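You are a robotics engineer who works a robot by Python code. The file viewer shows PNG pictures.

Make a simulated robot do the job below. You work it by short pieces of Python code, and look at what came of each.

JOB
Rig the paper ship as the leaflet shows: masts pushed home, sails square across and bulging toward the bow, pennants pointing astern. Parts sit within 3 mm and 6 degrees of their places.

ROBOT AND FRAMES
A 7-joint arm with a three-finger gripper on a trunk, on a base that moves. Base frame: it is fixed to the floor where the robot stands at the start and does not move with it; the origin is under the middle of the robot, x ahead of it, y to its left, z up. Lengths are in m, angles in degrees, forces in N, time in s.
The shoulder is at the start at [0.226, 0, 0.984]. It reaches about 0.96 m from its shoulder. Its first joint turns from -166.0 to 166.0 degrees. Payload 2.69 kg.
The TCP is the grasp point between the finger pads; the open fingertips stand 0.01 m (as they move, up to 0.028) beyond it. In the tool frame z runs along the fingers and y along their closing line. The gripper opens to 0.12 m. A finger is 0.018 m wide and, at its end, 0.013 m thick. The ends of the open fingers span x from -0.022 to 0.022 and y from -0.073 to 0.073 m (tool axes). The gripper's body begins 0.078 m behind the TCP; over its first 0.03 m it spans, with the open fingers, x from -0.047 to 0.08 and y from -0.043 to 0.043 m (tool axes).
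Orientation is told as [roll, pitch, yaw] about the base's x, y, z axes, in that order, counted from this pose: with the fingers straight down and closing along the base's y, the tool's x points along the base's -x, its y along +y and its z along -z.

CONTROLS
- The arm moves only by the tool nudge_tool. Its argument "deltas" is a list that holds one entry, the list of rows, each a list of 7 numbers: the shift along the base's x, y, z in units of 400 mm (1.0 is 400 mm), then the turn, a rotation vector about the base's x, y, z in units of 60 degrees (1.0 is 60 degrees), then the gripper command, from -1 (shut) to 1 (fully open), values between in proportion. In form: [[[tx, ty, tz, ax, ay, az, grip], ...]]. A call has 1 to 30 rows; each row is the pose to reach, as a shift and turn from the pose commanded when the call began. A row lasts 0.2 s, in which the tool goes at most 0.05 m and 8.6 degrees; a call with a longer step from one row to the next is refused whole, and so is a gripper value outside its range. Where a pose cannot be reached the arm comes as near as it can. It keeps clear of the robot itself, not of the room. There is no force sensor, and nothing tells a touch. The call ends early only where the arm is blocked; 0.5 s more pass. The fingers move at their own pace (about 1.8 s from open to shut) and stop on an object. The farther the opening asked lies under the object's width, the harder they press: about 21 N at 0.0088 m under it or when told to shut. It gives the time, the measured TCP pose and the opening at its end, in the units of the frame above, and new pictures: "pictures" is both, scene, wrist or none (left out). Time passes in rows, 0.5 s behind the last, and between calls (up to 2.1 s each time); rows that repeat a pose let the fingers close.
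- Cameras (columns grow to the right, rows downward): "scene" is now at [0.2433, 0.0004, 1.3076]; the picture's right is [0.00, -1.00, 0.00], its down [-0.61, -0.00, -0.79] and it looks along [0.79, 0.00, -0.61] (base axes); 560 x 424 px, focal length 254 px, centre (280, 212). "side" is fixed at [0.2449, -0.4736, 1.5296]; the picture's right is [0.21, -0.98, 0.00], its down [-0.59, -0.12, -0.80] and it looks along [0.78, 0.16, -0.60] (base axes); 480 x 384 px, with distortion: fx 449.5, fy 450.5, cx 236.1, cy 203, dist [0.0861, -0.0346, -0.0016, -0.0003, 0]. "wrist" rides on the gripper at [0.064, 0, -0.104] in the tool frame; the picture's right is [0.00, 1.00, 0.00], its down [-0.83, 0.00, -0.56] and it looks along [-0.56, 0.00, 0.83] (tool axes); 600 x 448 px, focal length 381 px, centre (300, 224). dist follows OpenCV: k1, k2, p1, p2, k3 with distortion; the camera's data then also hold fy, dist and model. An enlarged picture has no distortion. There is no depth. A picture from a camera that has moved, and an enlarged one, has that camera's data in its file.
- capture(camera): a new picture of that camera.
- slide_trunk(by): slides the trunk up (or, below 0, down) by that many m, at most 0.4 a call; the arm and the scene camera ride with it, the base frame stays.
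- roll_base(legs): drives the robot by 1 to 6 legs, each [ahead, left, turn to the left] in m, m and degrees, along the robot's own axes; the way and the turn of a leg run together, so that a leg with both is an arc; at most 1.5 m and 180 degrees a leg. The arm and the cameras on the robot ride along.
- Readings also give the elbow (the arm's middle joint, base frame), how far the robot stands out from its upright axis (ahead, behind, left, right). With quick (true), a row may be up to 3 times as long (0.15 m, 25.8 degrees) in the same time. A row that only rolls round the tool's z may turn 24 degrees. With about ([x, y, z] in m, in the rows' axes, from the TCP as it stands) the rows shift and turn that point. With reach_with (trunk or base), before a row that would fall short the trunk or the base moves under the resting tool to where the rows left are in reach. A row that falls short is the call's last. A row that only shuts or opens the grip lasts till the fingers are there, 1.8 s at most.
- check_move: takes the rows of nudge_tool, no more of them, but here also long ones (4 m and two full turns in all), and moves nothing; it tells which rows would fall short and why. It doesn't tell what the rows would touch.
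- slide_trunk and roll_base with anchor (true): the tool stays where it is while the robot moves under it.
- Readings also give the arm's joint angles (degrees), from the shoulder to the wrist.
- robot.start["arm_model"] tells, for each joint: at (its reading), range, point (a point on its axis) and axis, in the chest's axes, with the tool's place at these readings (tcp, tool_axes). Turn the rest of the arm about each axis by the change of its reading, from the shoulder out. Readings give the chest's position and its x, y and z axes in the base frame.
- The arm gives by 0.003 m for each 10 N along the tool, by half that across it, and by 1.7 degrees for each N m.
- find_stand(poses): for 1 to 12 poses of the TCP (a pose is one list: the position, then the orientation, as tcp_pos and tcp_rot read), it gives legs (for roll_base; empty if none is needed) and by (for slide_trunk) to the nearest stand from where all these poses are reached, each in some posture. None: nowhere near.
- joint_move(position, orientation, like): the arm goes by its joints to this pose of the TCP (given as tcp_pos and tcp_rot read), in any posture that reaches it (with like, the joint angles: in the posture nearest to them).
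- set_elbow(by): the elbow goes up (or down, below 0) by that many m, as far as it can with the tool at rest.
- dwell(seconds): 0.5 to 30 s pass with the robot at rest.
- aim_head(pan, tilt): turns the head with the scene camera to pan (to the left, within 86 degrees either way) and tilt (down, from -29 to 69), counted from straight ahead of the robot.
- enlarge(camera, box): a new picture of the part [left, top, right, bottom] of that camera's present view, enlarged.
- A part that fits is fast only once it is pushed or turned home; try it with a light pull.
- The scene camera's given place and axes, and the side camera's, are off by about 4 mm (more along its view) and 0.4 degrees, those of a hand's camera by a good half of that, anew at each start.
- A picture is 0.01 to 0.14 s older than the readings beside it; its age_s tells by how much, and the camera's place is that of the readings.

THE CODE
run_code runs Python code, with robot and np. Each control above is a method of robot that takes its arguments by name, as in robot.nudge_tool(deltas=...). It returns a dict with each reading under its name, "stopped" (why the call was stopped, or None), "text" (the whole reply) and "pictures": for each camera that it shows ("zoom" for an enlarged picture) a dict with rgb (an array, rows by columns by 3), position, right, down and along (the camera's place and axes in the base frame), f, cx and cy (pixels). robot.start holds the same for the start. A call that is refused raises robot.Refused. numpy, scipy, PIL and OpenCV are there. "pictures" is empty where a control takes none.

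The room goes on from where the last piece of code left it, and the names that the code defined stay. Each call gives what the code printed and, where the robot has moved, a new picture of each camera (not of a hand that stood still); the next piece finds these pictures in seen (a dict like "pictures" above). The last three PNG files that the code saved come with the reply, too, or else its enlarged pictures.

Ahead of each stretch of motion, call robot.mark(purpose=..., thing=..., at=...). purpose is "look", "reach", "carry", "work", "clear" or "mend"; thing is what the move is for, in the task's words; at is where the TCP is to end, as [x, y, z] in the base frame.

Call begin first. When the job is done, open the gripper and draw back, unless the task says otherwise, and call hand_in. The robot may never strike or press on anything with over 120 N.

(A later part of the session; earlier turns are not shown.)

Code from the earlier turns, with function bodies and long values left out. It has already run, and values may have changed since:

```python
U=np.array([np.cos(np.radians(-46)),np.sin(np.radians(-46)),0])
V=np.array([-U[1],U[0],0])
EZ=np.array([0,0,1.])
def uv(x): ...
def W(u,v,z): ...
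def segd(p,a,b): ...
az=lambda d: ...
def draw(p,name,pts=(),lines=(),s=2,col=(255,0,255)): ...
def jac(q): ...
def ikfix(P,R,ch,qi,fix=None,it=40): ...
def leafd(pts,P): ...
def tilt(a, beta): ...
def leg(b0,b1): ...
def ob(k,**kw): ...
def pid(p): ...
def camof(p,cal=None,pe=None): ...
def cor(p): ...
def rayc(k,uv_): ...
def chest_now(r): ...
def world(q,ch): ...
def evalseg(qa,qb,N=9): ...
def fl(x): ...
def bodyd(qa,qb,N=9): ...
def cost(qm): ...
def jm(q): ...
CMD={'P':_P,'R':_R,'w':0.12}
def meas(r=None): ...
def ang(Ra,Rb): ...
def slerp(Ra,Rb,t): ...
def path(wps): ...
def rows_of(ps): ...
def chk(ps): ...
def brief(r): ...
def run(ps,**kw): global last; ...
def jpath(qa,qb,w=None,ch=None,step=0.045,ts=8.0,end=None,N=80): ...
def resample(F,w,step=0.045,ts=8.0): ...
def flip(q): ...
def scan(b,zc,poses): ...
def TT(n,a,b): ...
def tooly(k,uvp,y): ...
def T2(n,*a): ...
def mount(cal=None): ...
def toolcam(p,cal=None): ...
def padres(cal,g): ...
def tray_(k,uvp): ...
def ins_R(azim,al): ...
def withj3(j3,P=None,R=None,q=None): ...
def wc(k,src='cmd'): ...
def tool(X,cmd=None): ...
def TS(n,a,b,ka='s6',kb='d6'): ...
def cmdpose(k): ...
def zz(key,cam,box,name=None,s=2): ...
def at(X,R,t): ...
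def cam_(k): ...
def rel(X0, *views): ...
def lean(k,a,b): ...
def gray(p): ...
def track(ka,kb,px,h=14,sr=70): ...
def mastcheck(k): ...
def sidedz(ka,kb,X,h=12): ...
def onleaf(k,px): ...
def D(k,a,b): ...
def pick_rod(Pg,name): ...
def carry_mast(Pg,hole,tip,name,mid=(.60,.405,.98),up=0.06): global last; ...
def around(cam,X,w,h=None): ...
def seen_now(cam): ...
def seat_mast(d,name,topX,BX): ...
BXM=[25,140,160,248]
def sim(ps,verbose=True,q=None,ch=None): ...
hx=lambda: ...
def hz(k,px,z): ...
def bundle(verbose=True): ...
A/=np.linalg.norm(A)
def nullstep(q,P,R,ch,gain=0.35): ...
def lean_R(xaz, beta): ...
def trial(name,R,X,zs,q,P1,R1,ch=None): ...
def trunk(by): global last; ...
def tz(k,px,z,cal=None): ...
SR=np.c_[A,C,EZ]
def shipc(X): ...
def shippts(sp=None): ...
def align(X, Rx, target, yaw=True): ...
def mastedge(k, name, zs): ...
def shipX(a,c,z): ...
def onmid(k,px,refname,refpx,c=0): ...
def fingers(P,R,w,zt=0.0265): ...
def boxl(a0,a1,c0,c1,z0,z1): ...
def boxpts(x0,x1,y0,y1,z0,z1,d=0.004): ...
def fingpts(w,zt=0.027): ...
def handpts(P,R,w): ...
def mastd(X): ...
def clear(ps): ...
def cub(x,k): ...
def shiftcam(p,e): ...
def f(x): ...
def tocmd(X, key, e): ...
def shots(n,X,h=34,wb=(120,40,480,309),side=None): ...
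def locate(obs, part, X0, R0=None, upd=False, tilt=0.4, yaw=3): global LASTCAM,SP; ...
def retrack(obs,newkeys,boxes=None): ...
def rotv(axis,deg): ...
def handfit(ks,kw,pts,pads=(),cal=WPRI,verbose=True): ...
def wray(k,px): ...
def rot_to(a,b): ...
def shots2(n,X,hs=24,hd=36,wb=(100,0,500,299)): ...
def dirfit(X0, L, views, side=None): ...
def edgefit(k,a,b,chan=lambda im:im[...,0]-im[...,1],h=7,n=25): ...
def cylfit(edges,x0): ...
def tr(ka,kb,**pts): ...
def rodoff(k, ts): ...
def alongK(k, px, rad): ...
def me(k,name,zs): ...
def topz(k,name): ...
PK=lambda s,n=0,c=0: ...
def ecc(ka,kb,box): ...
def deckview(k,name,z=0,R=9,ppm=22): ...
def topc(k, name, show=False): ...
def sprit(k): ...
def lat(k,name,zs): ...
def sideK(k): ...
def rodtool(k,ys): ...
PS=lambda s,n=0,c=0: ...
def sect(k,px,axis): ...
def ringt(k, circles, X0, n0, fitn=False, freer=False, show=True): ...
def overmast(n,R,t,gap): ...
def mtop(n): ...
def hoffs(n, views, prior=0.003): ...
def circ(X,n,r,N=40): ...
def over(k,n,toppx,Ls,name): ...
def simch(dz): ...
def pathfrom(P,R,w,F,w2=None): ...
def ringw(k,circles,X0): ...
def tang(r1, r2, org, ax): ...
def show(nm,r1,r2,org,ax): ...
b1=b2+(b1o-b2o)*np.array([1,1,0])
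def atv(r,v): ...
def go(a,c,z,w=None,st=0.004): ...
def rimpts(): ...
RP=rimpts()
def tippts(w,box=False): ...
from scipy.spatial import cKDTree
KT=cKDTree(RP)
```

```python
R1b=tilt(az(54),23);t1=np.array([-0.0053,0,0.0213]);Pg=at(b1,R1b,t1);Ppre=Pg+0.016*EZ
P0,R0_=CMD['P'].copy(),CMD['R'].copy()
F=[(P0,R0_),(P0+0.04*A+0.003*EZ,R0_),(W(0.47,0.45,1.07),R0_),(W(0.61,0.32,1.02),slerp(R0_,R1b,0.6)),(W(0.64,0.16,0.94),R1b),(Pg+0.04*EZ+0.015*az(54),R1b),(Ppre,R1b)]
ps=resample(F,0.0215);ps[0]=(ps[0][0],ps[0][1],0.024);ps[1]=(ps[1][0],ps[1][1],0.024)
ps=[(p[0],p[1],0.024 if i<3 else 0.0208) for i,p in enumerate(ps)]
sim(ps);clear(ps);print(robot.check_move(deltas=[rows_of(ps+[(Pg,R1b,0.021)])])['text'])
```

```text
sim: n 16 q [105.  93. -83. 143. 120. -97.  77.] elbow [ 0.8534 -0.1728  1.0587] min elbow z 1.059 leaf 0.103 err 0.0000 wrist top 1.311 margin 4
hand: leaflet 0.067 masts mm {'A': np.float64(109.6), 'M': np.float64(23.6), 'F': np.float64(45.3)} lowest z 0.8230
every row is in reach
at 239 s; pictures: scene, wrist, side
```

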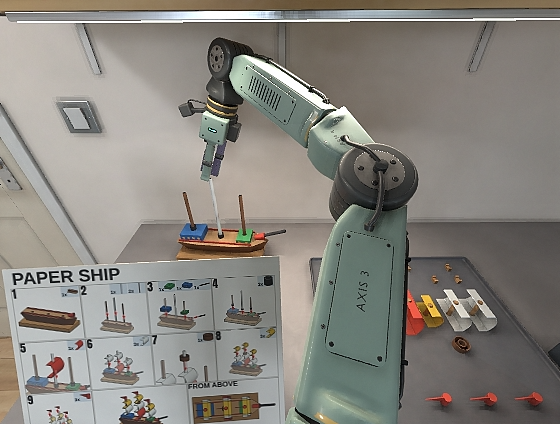

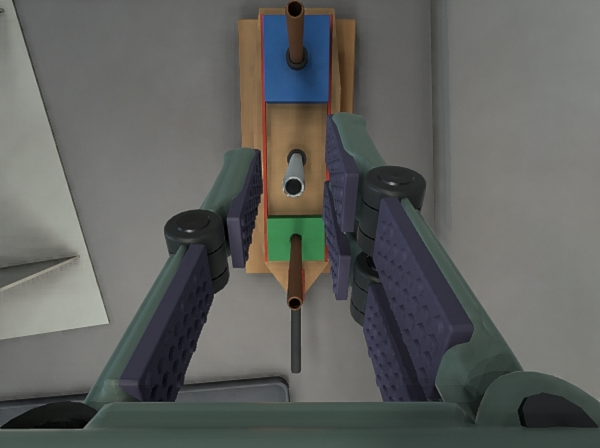

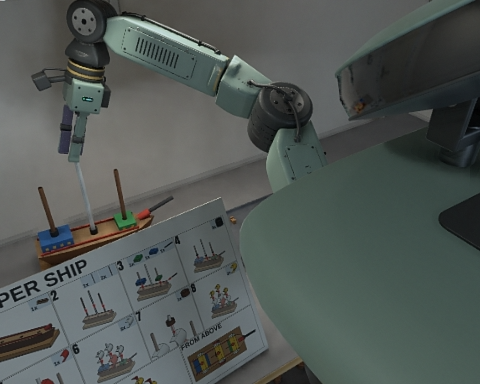

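```python
run(ps[:1])  if False else None
robot.mark(purpose='reach',thing='black bead',at=fl(Ppre))
run(ps)
zz('w103','wrist',[200,100,400,249],'w103.png')
zz('d103','side',list(BXM));print(topc('d103','M'),topc('d103','F'),topc('d103','A'))
```

```text
t 242.7 tcp [0.6018 0.0541 0.857 ] dev mm(u,v,z) [ 0.7 -0.9  0.5] rot dev 0.36 w 0.0211 q [105.5, 95.9, -83.6, 143.6, 120.6, -95.0, 75.5] elbow [ 0.8496 -0.1773  1.0764] chest z 1.0334 stopped None
(-0.62, -0.26) (-0.42, 0.4) (-0.85, -0.28)
at 243 s; pictures: scene, wrist, side, w103.png
```

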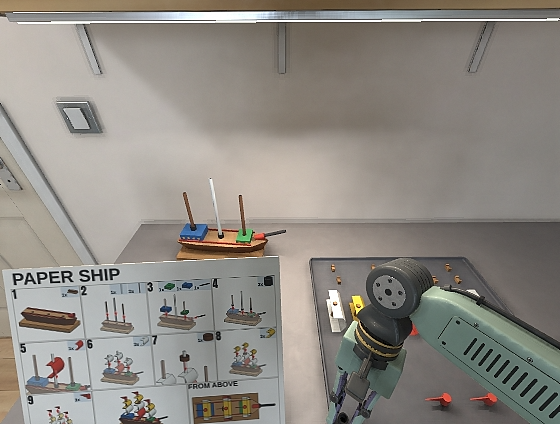

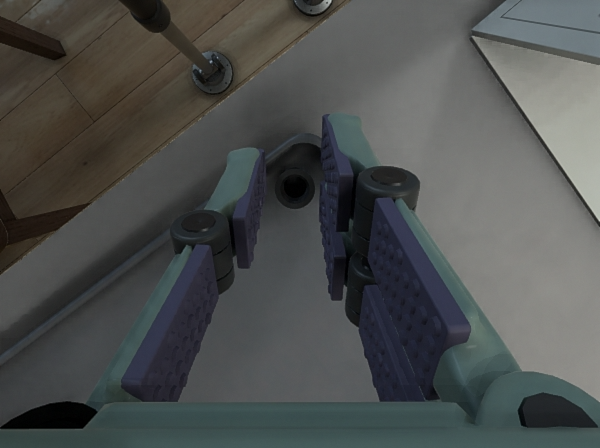

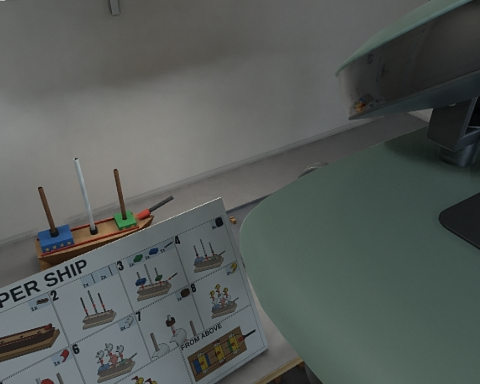

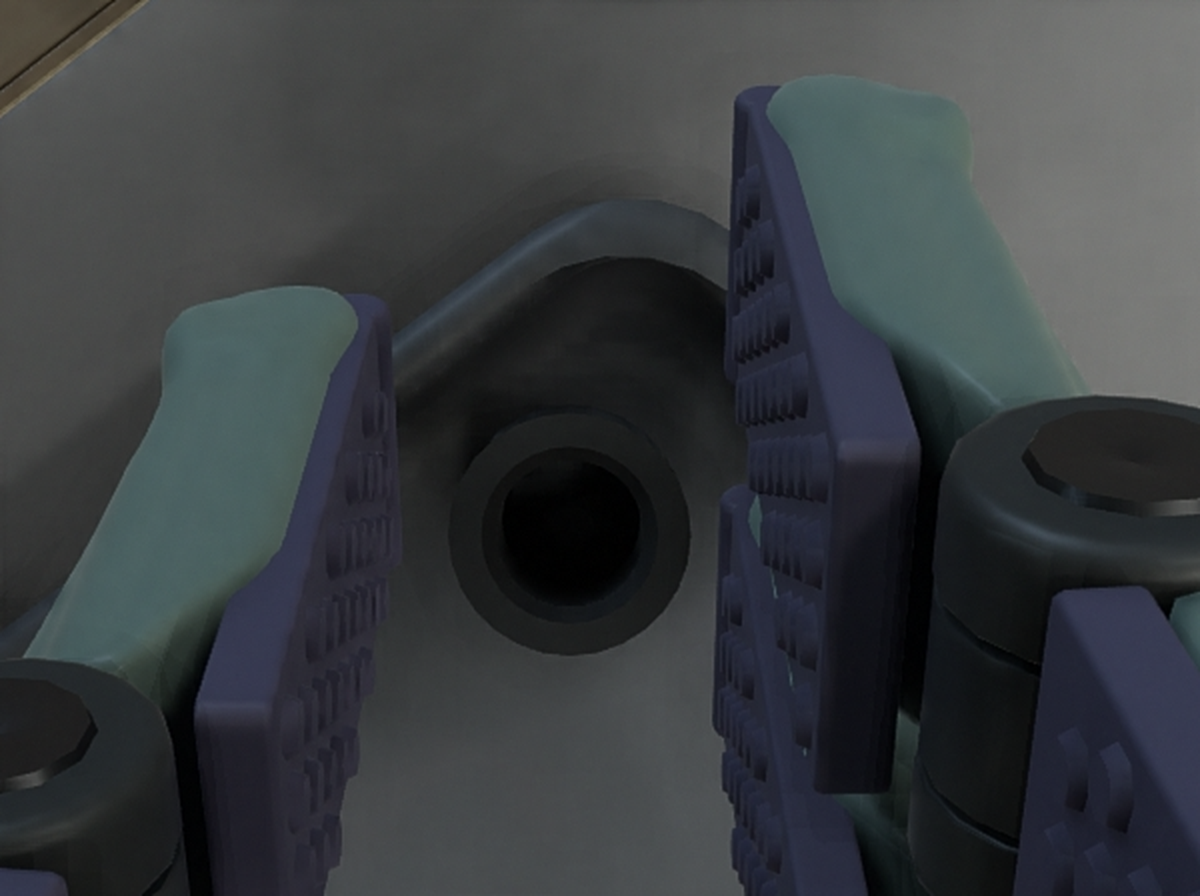

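```python
b1n=ringw('w103',[(0.0085,0,[(449,534),(690,534),(569,413),(569,655)]),(0.00618,0,[(482,534),(657,534),(569,446),(569,622)])],b1)
Pg=at(b1n,R1b,t1)-0.0004*EZ;print(uv(b1n),uv(Pg))
robot.mark(purpose='reach',thing='black bead',at=fl(Pg))
run(path([(Pg+0.006*EZ,R1b,None),(Pg+0.002*EZ,R1b,None),(Pg,R1b,None)]))
zz('w104','wrist',[226,130,366,235],'w104.png')
```

```text
ring tool mm [-13.11   0.19  37.23] axis [-0.391  0.     0.921] max res mm 0.04
[0.5995 0.0532 0.8171] [0.6015 0.0559 0.8383]
t 243.7 tcp [0.6016 0.0548 0.8435] dev mm(u,v,z) [ 0.1 -1.2  5.2] rot dev 0.41 w 0.0207 q [105.0, 94.9, -86.5, 143.4, 118.0, -94.4, 75.5] elbow [ 0.8538 -0.1749  1.0659] chest z 1.0338 stopped None
at 244 s; pictures: scene, wrist, side, w104.png
```

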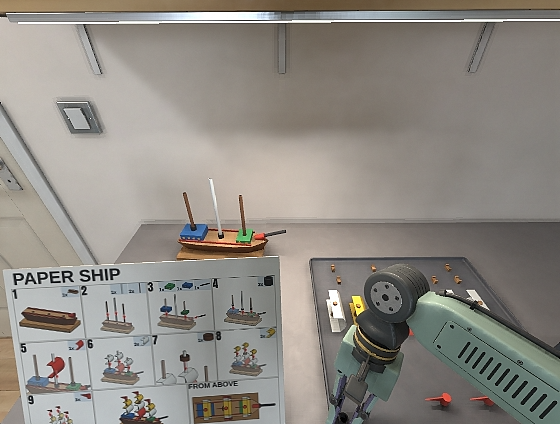

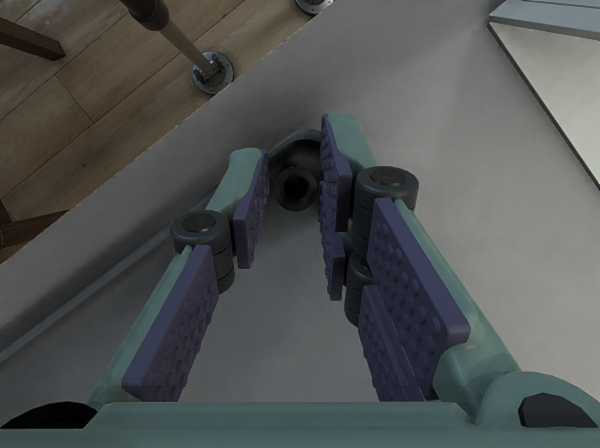

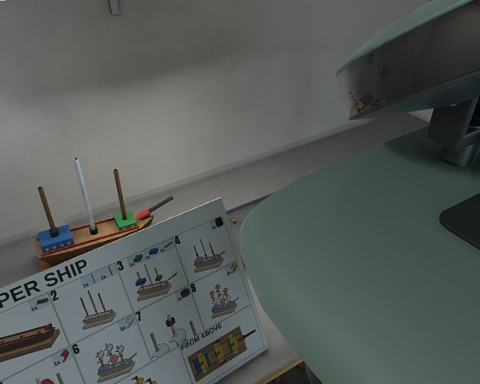

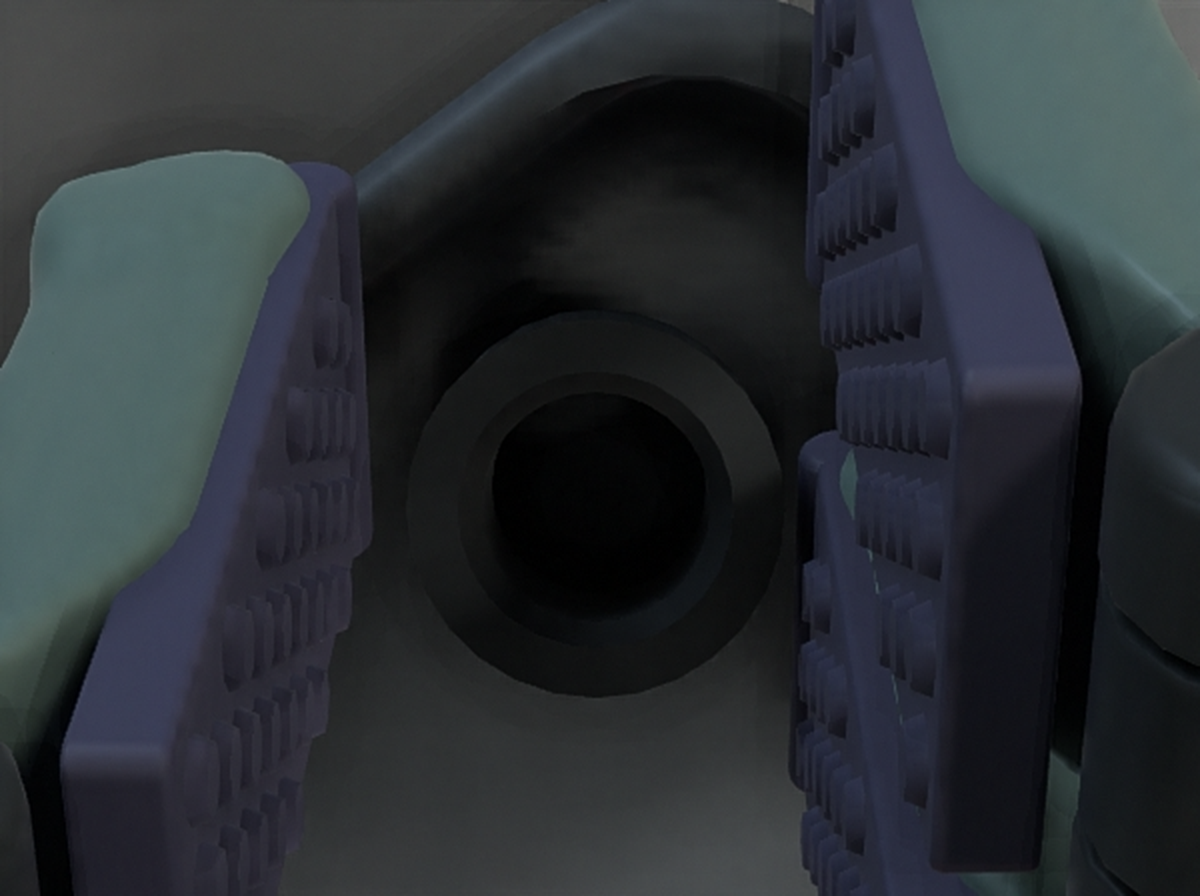

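```python
n1=R1b.T@(-EZ)
t,n=ringt('w104',[(0.0085,0,[(407,508),(783,508),(595,320),(595,697)]),(0.00618,0,[(458,508),(732,508),(595,371),(595,646)])],t1,n1)
Pn=CMD['P']+0.0042*EZ+R1b[:,1]*0.0004
run(path([(Pn,R1b,None)]))
zz('w105','wrist',[226,130,366,235],'w105.png')
```

```text
ring tool mm [-6.53  0.54 24.4 ] axis [-0.391  0.     0.921] max res mm 0.05
t 244.2 tcp [0.6013 0.0551 0.8437] dev mm(u,v,z) [ 0.1 -1.1  1.2] rot dev 0.37 w 0.0207 q [105.0, 94.9, -86.3, 143.5, 118.1, -94.4, 75.5] elbow [ 0.8538 -0.1749  1.0659] chest z 1.0333 stopped None
at 244 s; pictures: scene, wrist, side, w105.png
```

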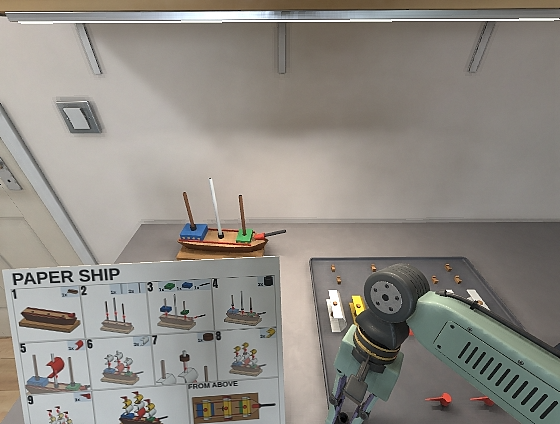

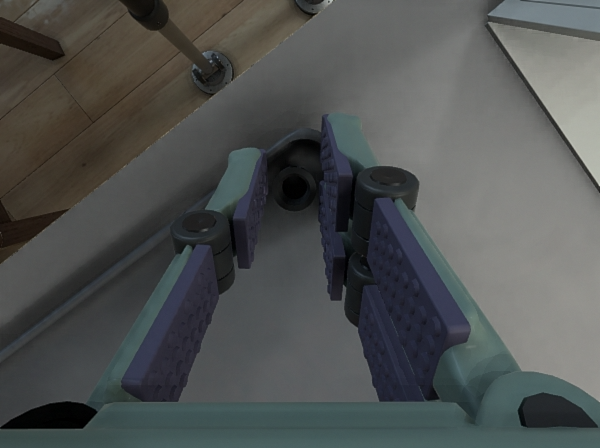

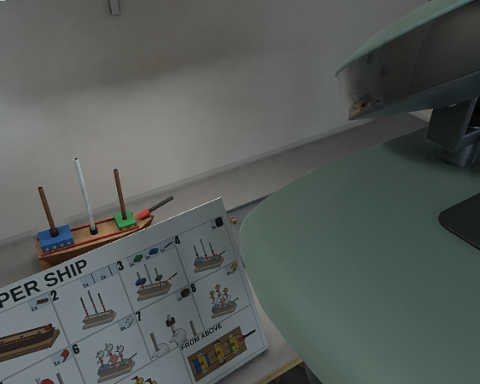

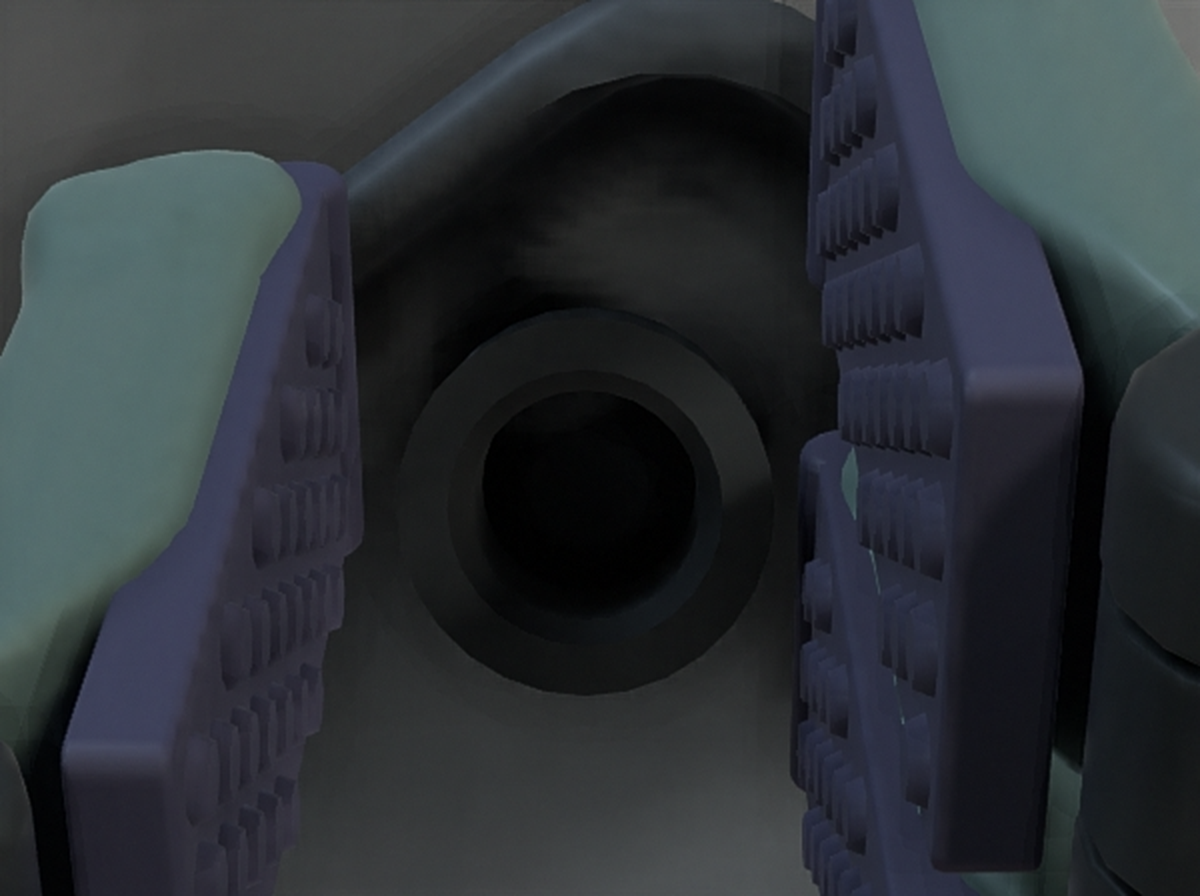

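```python
P0=CMD['P'].copy()
run(path([(P0,R1b,0.0125)]))
Pn=P0+0.005*EZ+0.012*az(54)
robot.mark(purpose='carry',thing='black bead',at=fl(Pn))
run(path([(P0+0.004*EZ+0.002*az(54),R1b,None),(Pn,R1b,None)]))
zz('w106','wrist',[226,130,366,235],'w106.png')
zz('s106','scene',[318,378,378,424],'s106.png')
```

```text
t 244.8 tcp [0.6012 0.055  0.8438] dev mm(u,v,z) [ 0.1 -1.2  1.3] rot dev 0.29 w 0.0168 q [105.1, 94.9, -86.2, 143.5, 118.1, -94.4, 75.5] elbow [ 0.8554 -0.1742  1.067 ] chest z 1.0335 stopped None
t 245.8 tcp [0.6071 0.066  0.8474] dev mm(u,v,z) [-1.1  0.1 -0.1] rot dev 0.29 w 0.0168 q [104.1, 95.1, -85.7, 141.4, 118.6, -95.2, 74.6] elbow [ 0.8556 -0.1652  1.0715] chest z 1.0336 stopped None
at 246 s; pictures: scene, wrist, side, w106.png, s106.png
```

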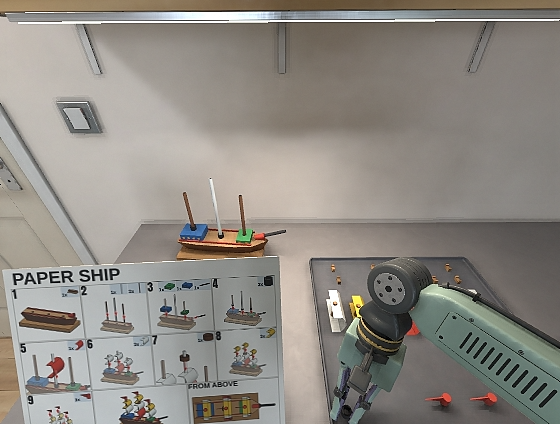

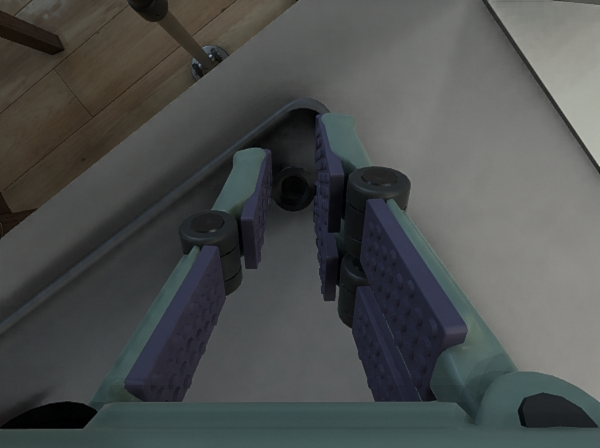

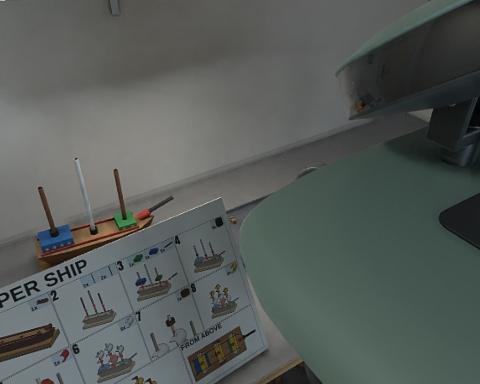

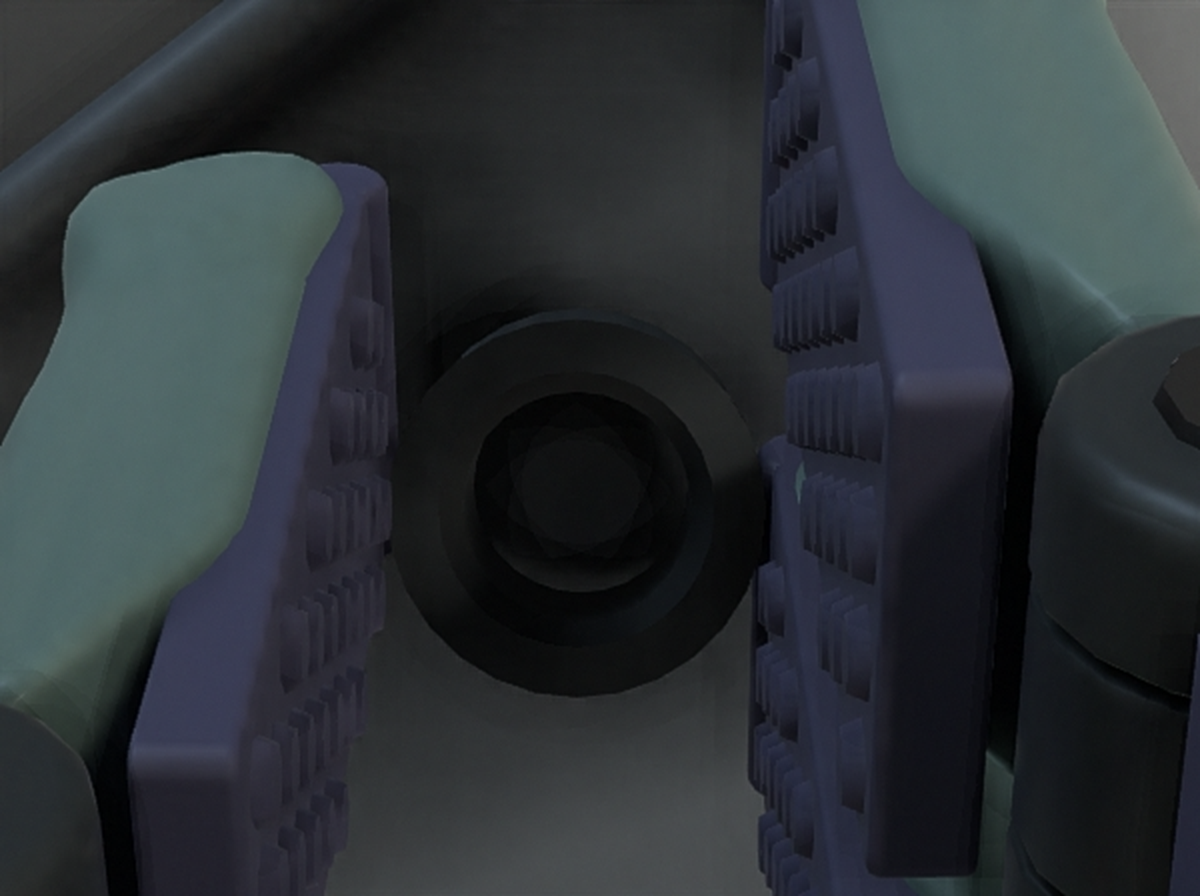

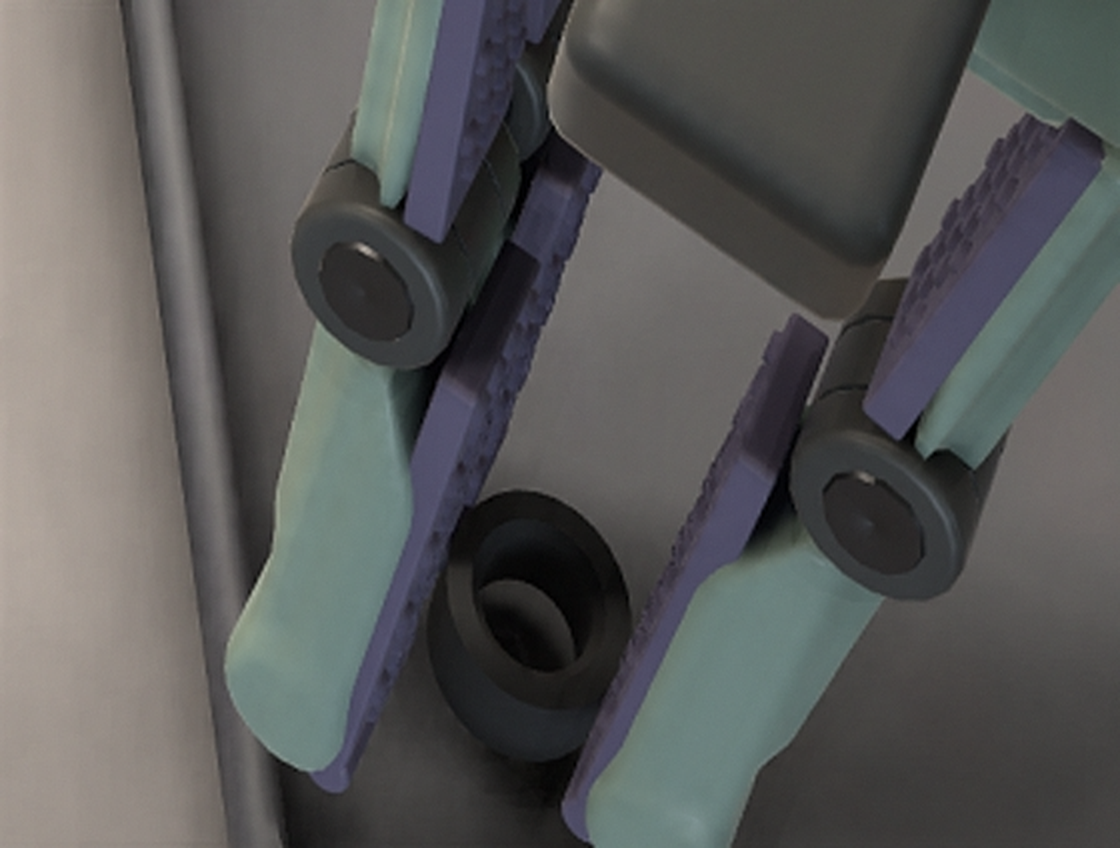

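```python
t,n=ringt('w106',[(0.0085,0,[(388,509),(764,509),(576,321),(576,697)]),(0.00618,0,[(439,509),(713,509),(576,372),(576,646)]),(0.0085,0.0127,[(578,309),(490,337)])],t1,n1,fitn=True)
print(np.degrees(np.arctan2(-n[0],n[2])),np.degrees(n[1]))
tb,nb=t,n;tbb=tb+0.0127*nb
Rm=tilt(A,23);Rm=rot_to(Rm@nb,-EZ)@Rm
dprev=np.array(SR@[-0.0007,-0.0020,-0.0015])
PF=at(mtop('F')-dprev+0.005*EZ,Rm,tbb);print(uv(PF))
F=[(CMD['P'],R1b),(CMD['P']+0.035*EZ+0.01*V,R1b),(W(0.62,0.17,0.95),R1b),(W(0.59,0.34,1.01),slerp(R1b,Rm,0.6)),(W(0.49,0.44,1.05),Rm),(PF+0.006*EZ+0.03*A,Rm),(PF,Rm)]
ps=resample(F,0.0125,step=0.04);sim(ps);clear(ps)
robot.mark(purpose='carry',thing='black bead',at=fl(PF))
run(ps)
tF=mtop('F')
shots2(107,tF+0.010*EZ,hs=18,hd=24,wb=(226,130,366,235))
```

```text
ring tool mm [-6.62 -0.32 24.51] axis [-0.386  0.019  0.922] max res mm 0.03
22.68459757737119 1.07475782105023
[0.3942 0.4671 1.0528]
sim: n 15 q [ 38. 113. -83.  72. 127. -88. 135.] elbow [0.6727 0.1673 1.1766] min elbow z 1.086 leaf 0.111 err 0.0000 wrist top 1.275 margin 9
hand: leaflet 0.077 masts mm {'A': np.float64(121.7), 'M': np.float64(41.2), 'F': np.float64(15.1)} lowest z 0.8506
t 249.2 tcp [0.3928 0.4664 1.0525] dev mm(u,v,z) [-1.4 -0.7 -0.3] rot dev 0.39 w 0.0168 q [37.5, 109.4, -78.3, 72.6, 122.0, -90.7, 138.0] elbow [0.6735 0.1745 1.1578] chest z 1.0336 stopped None
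at 249 s; pictures: scene, wrist, side, s107.png, w107.png, d107.png
```

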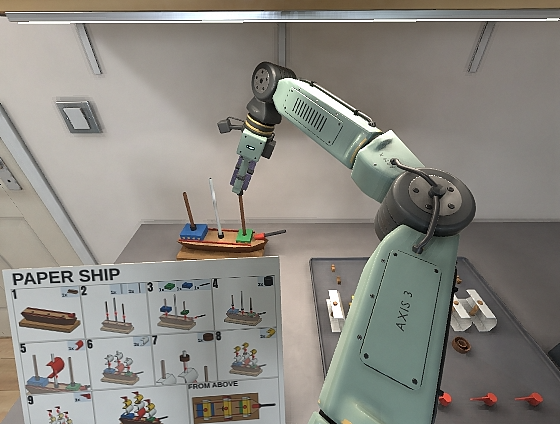

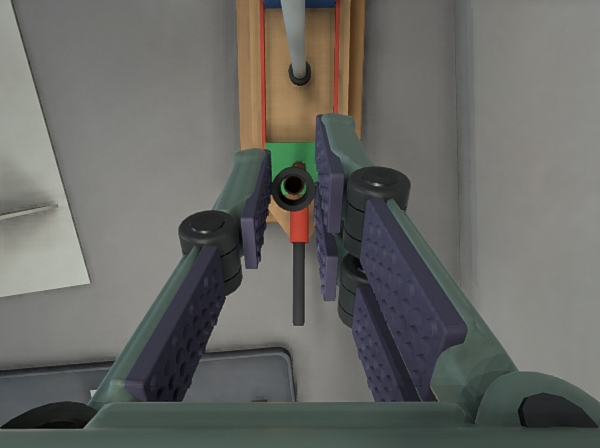

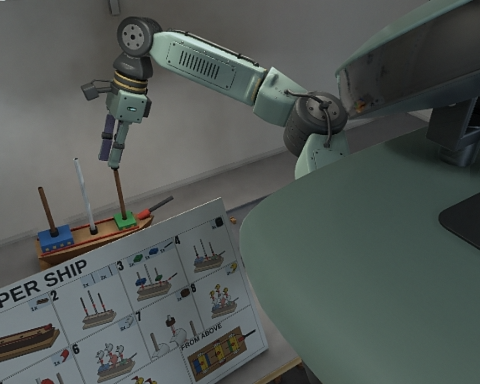

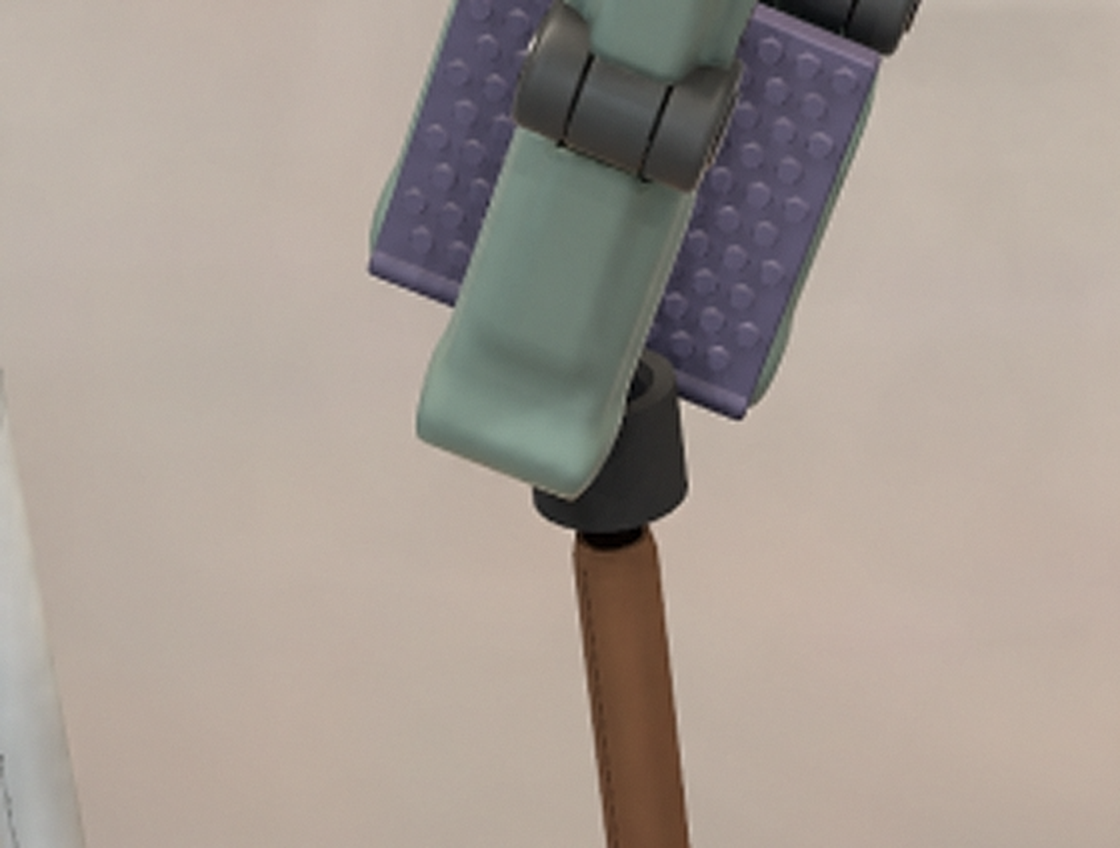

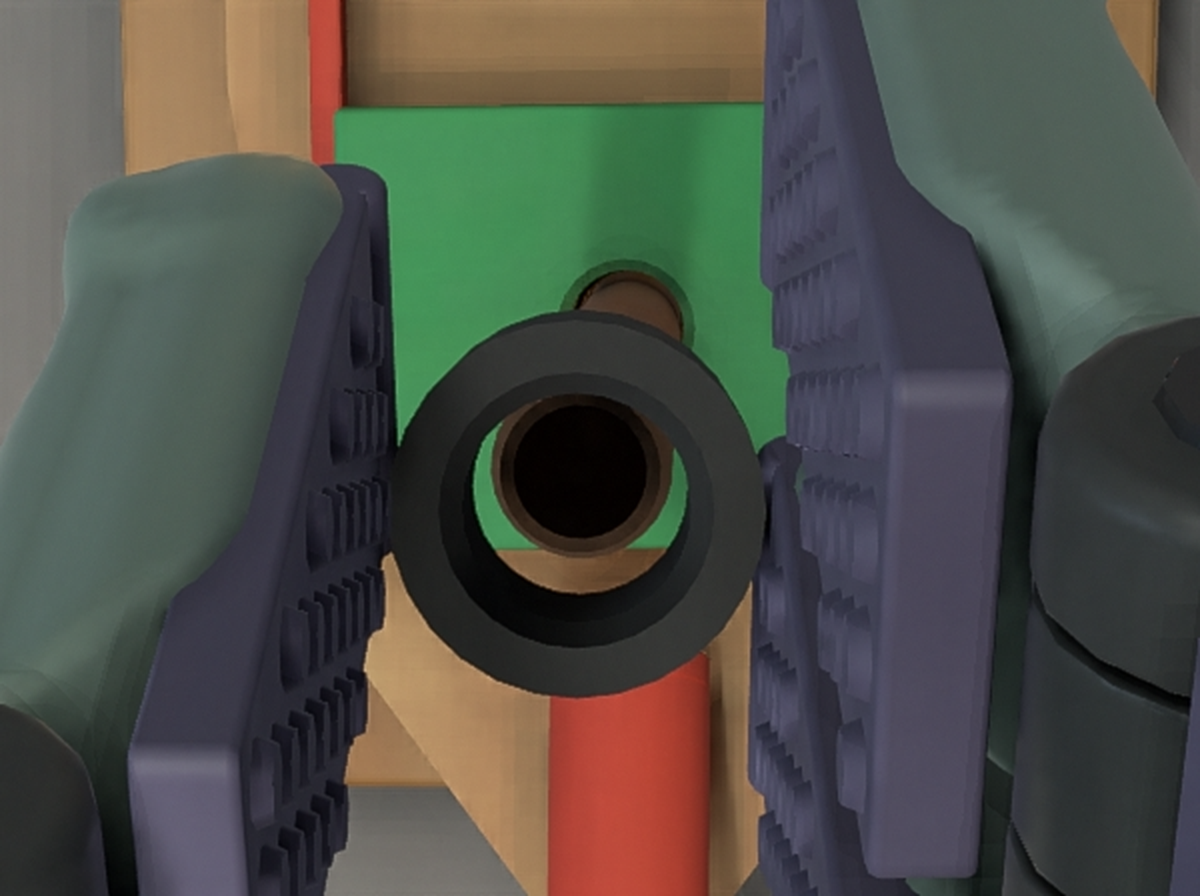

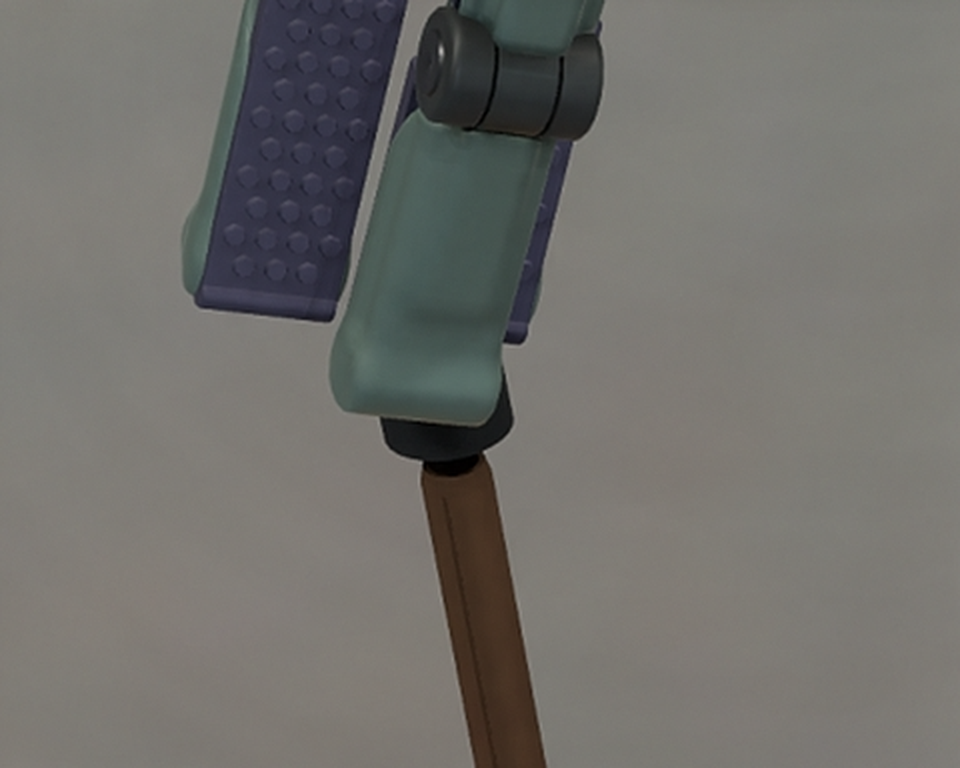

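```python
go(0,-0.3,-5.5,st=0.003)
zz('w108','wrist',[256,155,336,215],'w108.png')
```

```text
t 249.8 tcp [0.3953 0.4667 1.0475] dev mm(u,v,z) [ 1.1 -0.2  0.2] rot dev 0.15 w 0.0168 q [37.8, 108.8, -78.4, 73.1, 121.7, -90.3, 137.9] elbow [0.6769 0.1733 1.1571] chest z 1.0336 stopped None
at 250 s; pictures: scene, wrist, side, w108.png
```

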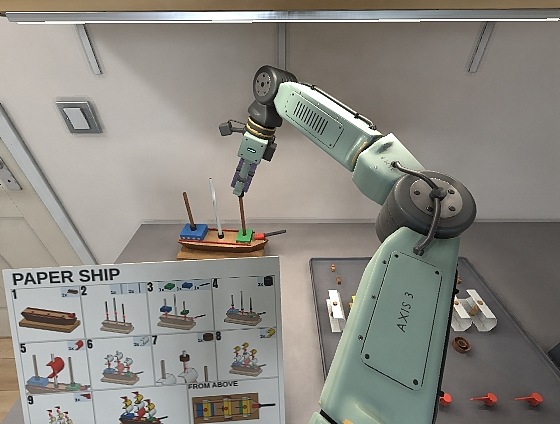

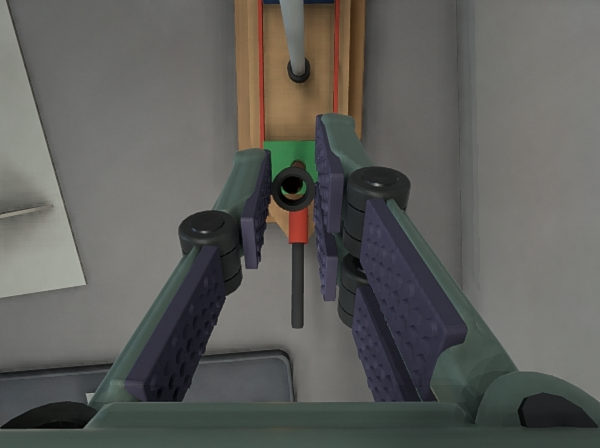

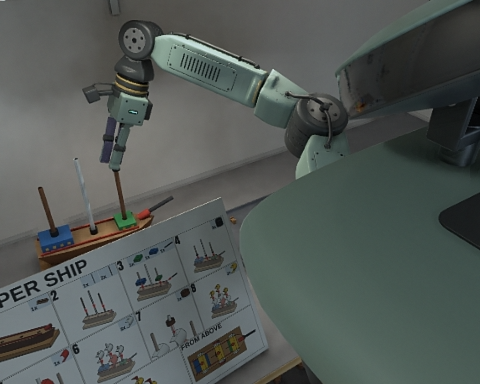

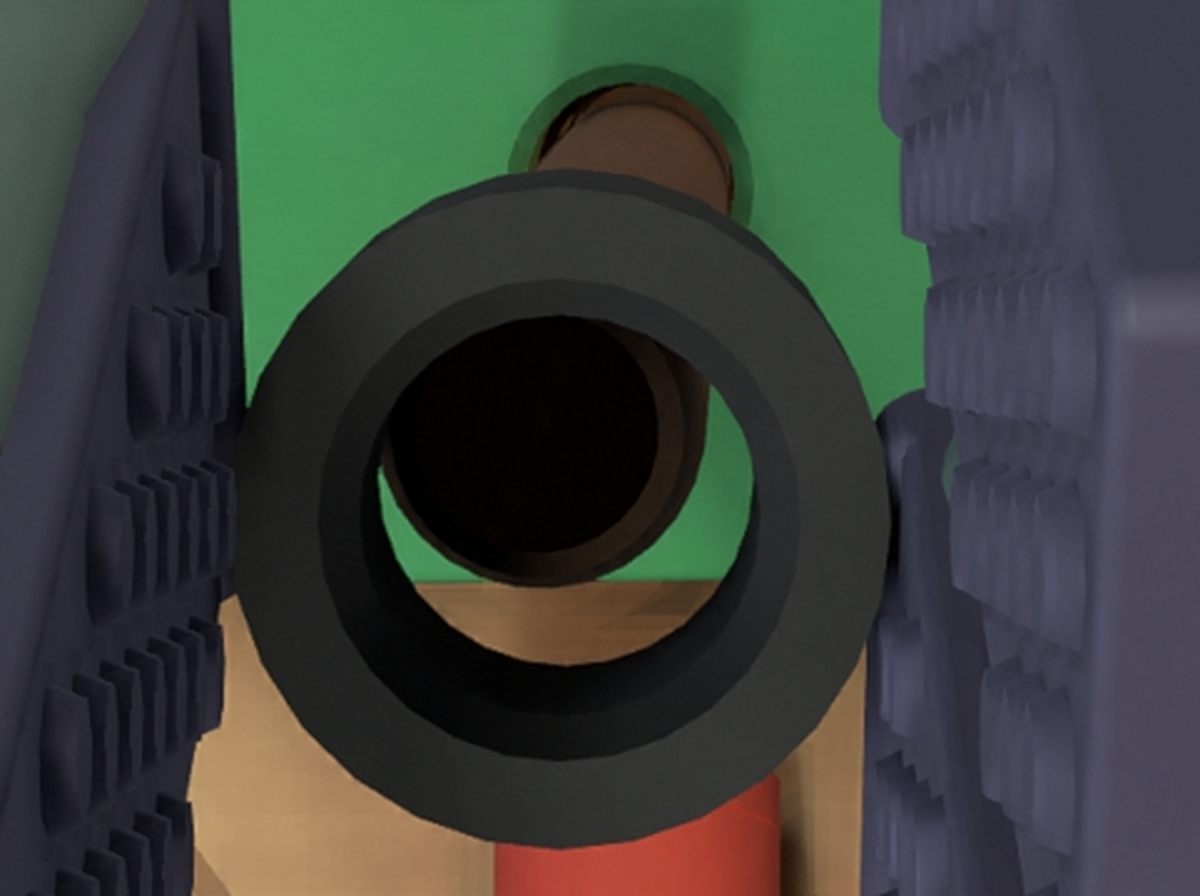

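```python
go(-1.2,-0.8,-1.0)
zz('w109','wrist',[256,155,336,215],'w109.png')
```

```text
t 250.3 tcp [0.3929 0.466  1.0465] dev mm(u,v,z) [-0.1 -0.2  0.2] rot dev 0.24 w 0.0168 q [37.9, 108.7, -78.4, 73.5, 121.6, -90.0, 138.2] elbow [0.6769 0.1733 1.1571] chest z 1.0336 stopped None
at 250 s; pictures: scene, wrist, side, w109.png
```

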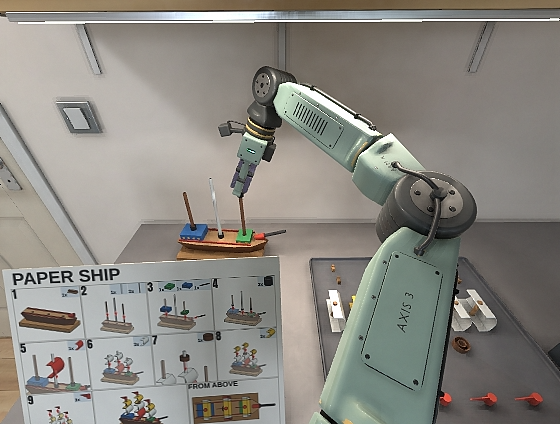

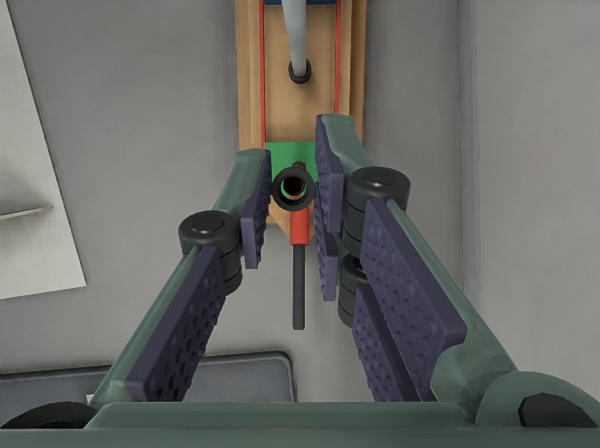

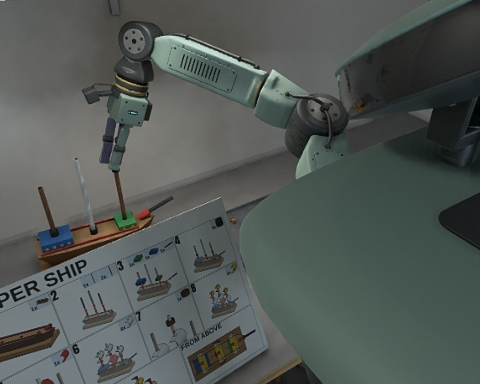

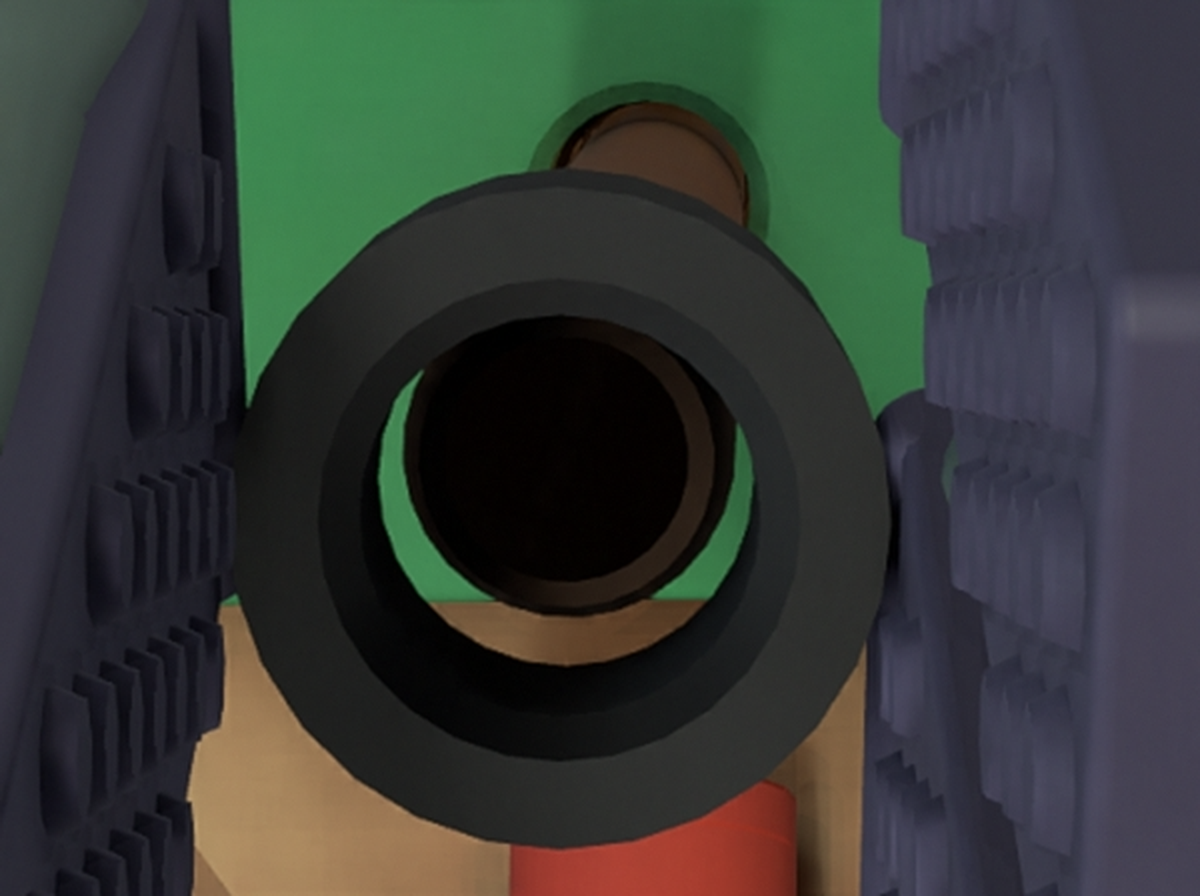

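```python
go(-0.5,-0.1,-2.3)
zz('w110','wrist',[256,155,336,215],'w110.png')
```

```text
t 250.9 tcp [0.3923 0.4661 1.0441] dev mm(u,v,z) [-0.1 -0.   0.1] rot dev 0.24 w 0.0168 q [37.9, 108.5, -78.5, 73.7, 121.5, -89.9, 138.3] elbow [0.677  0.1726 1.1563] chest z 1.0336 stopped None
at 251 s; pictures: scene, wrist, side, w110.png
```

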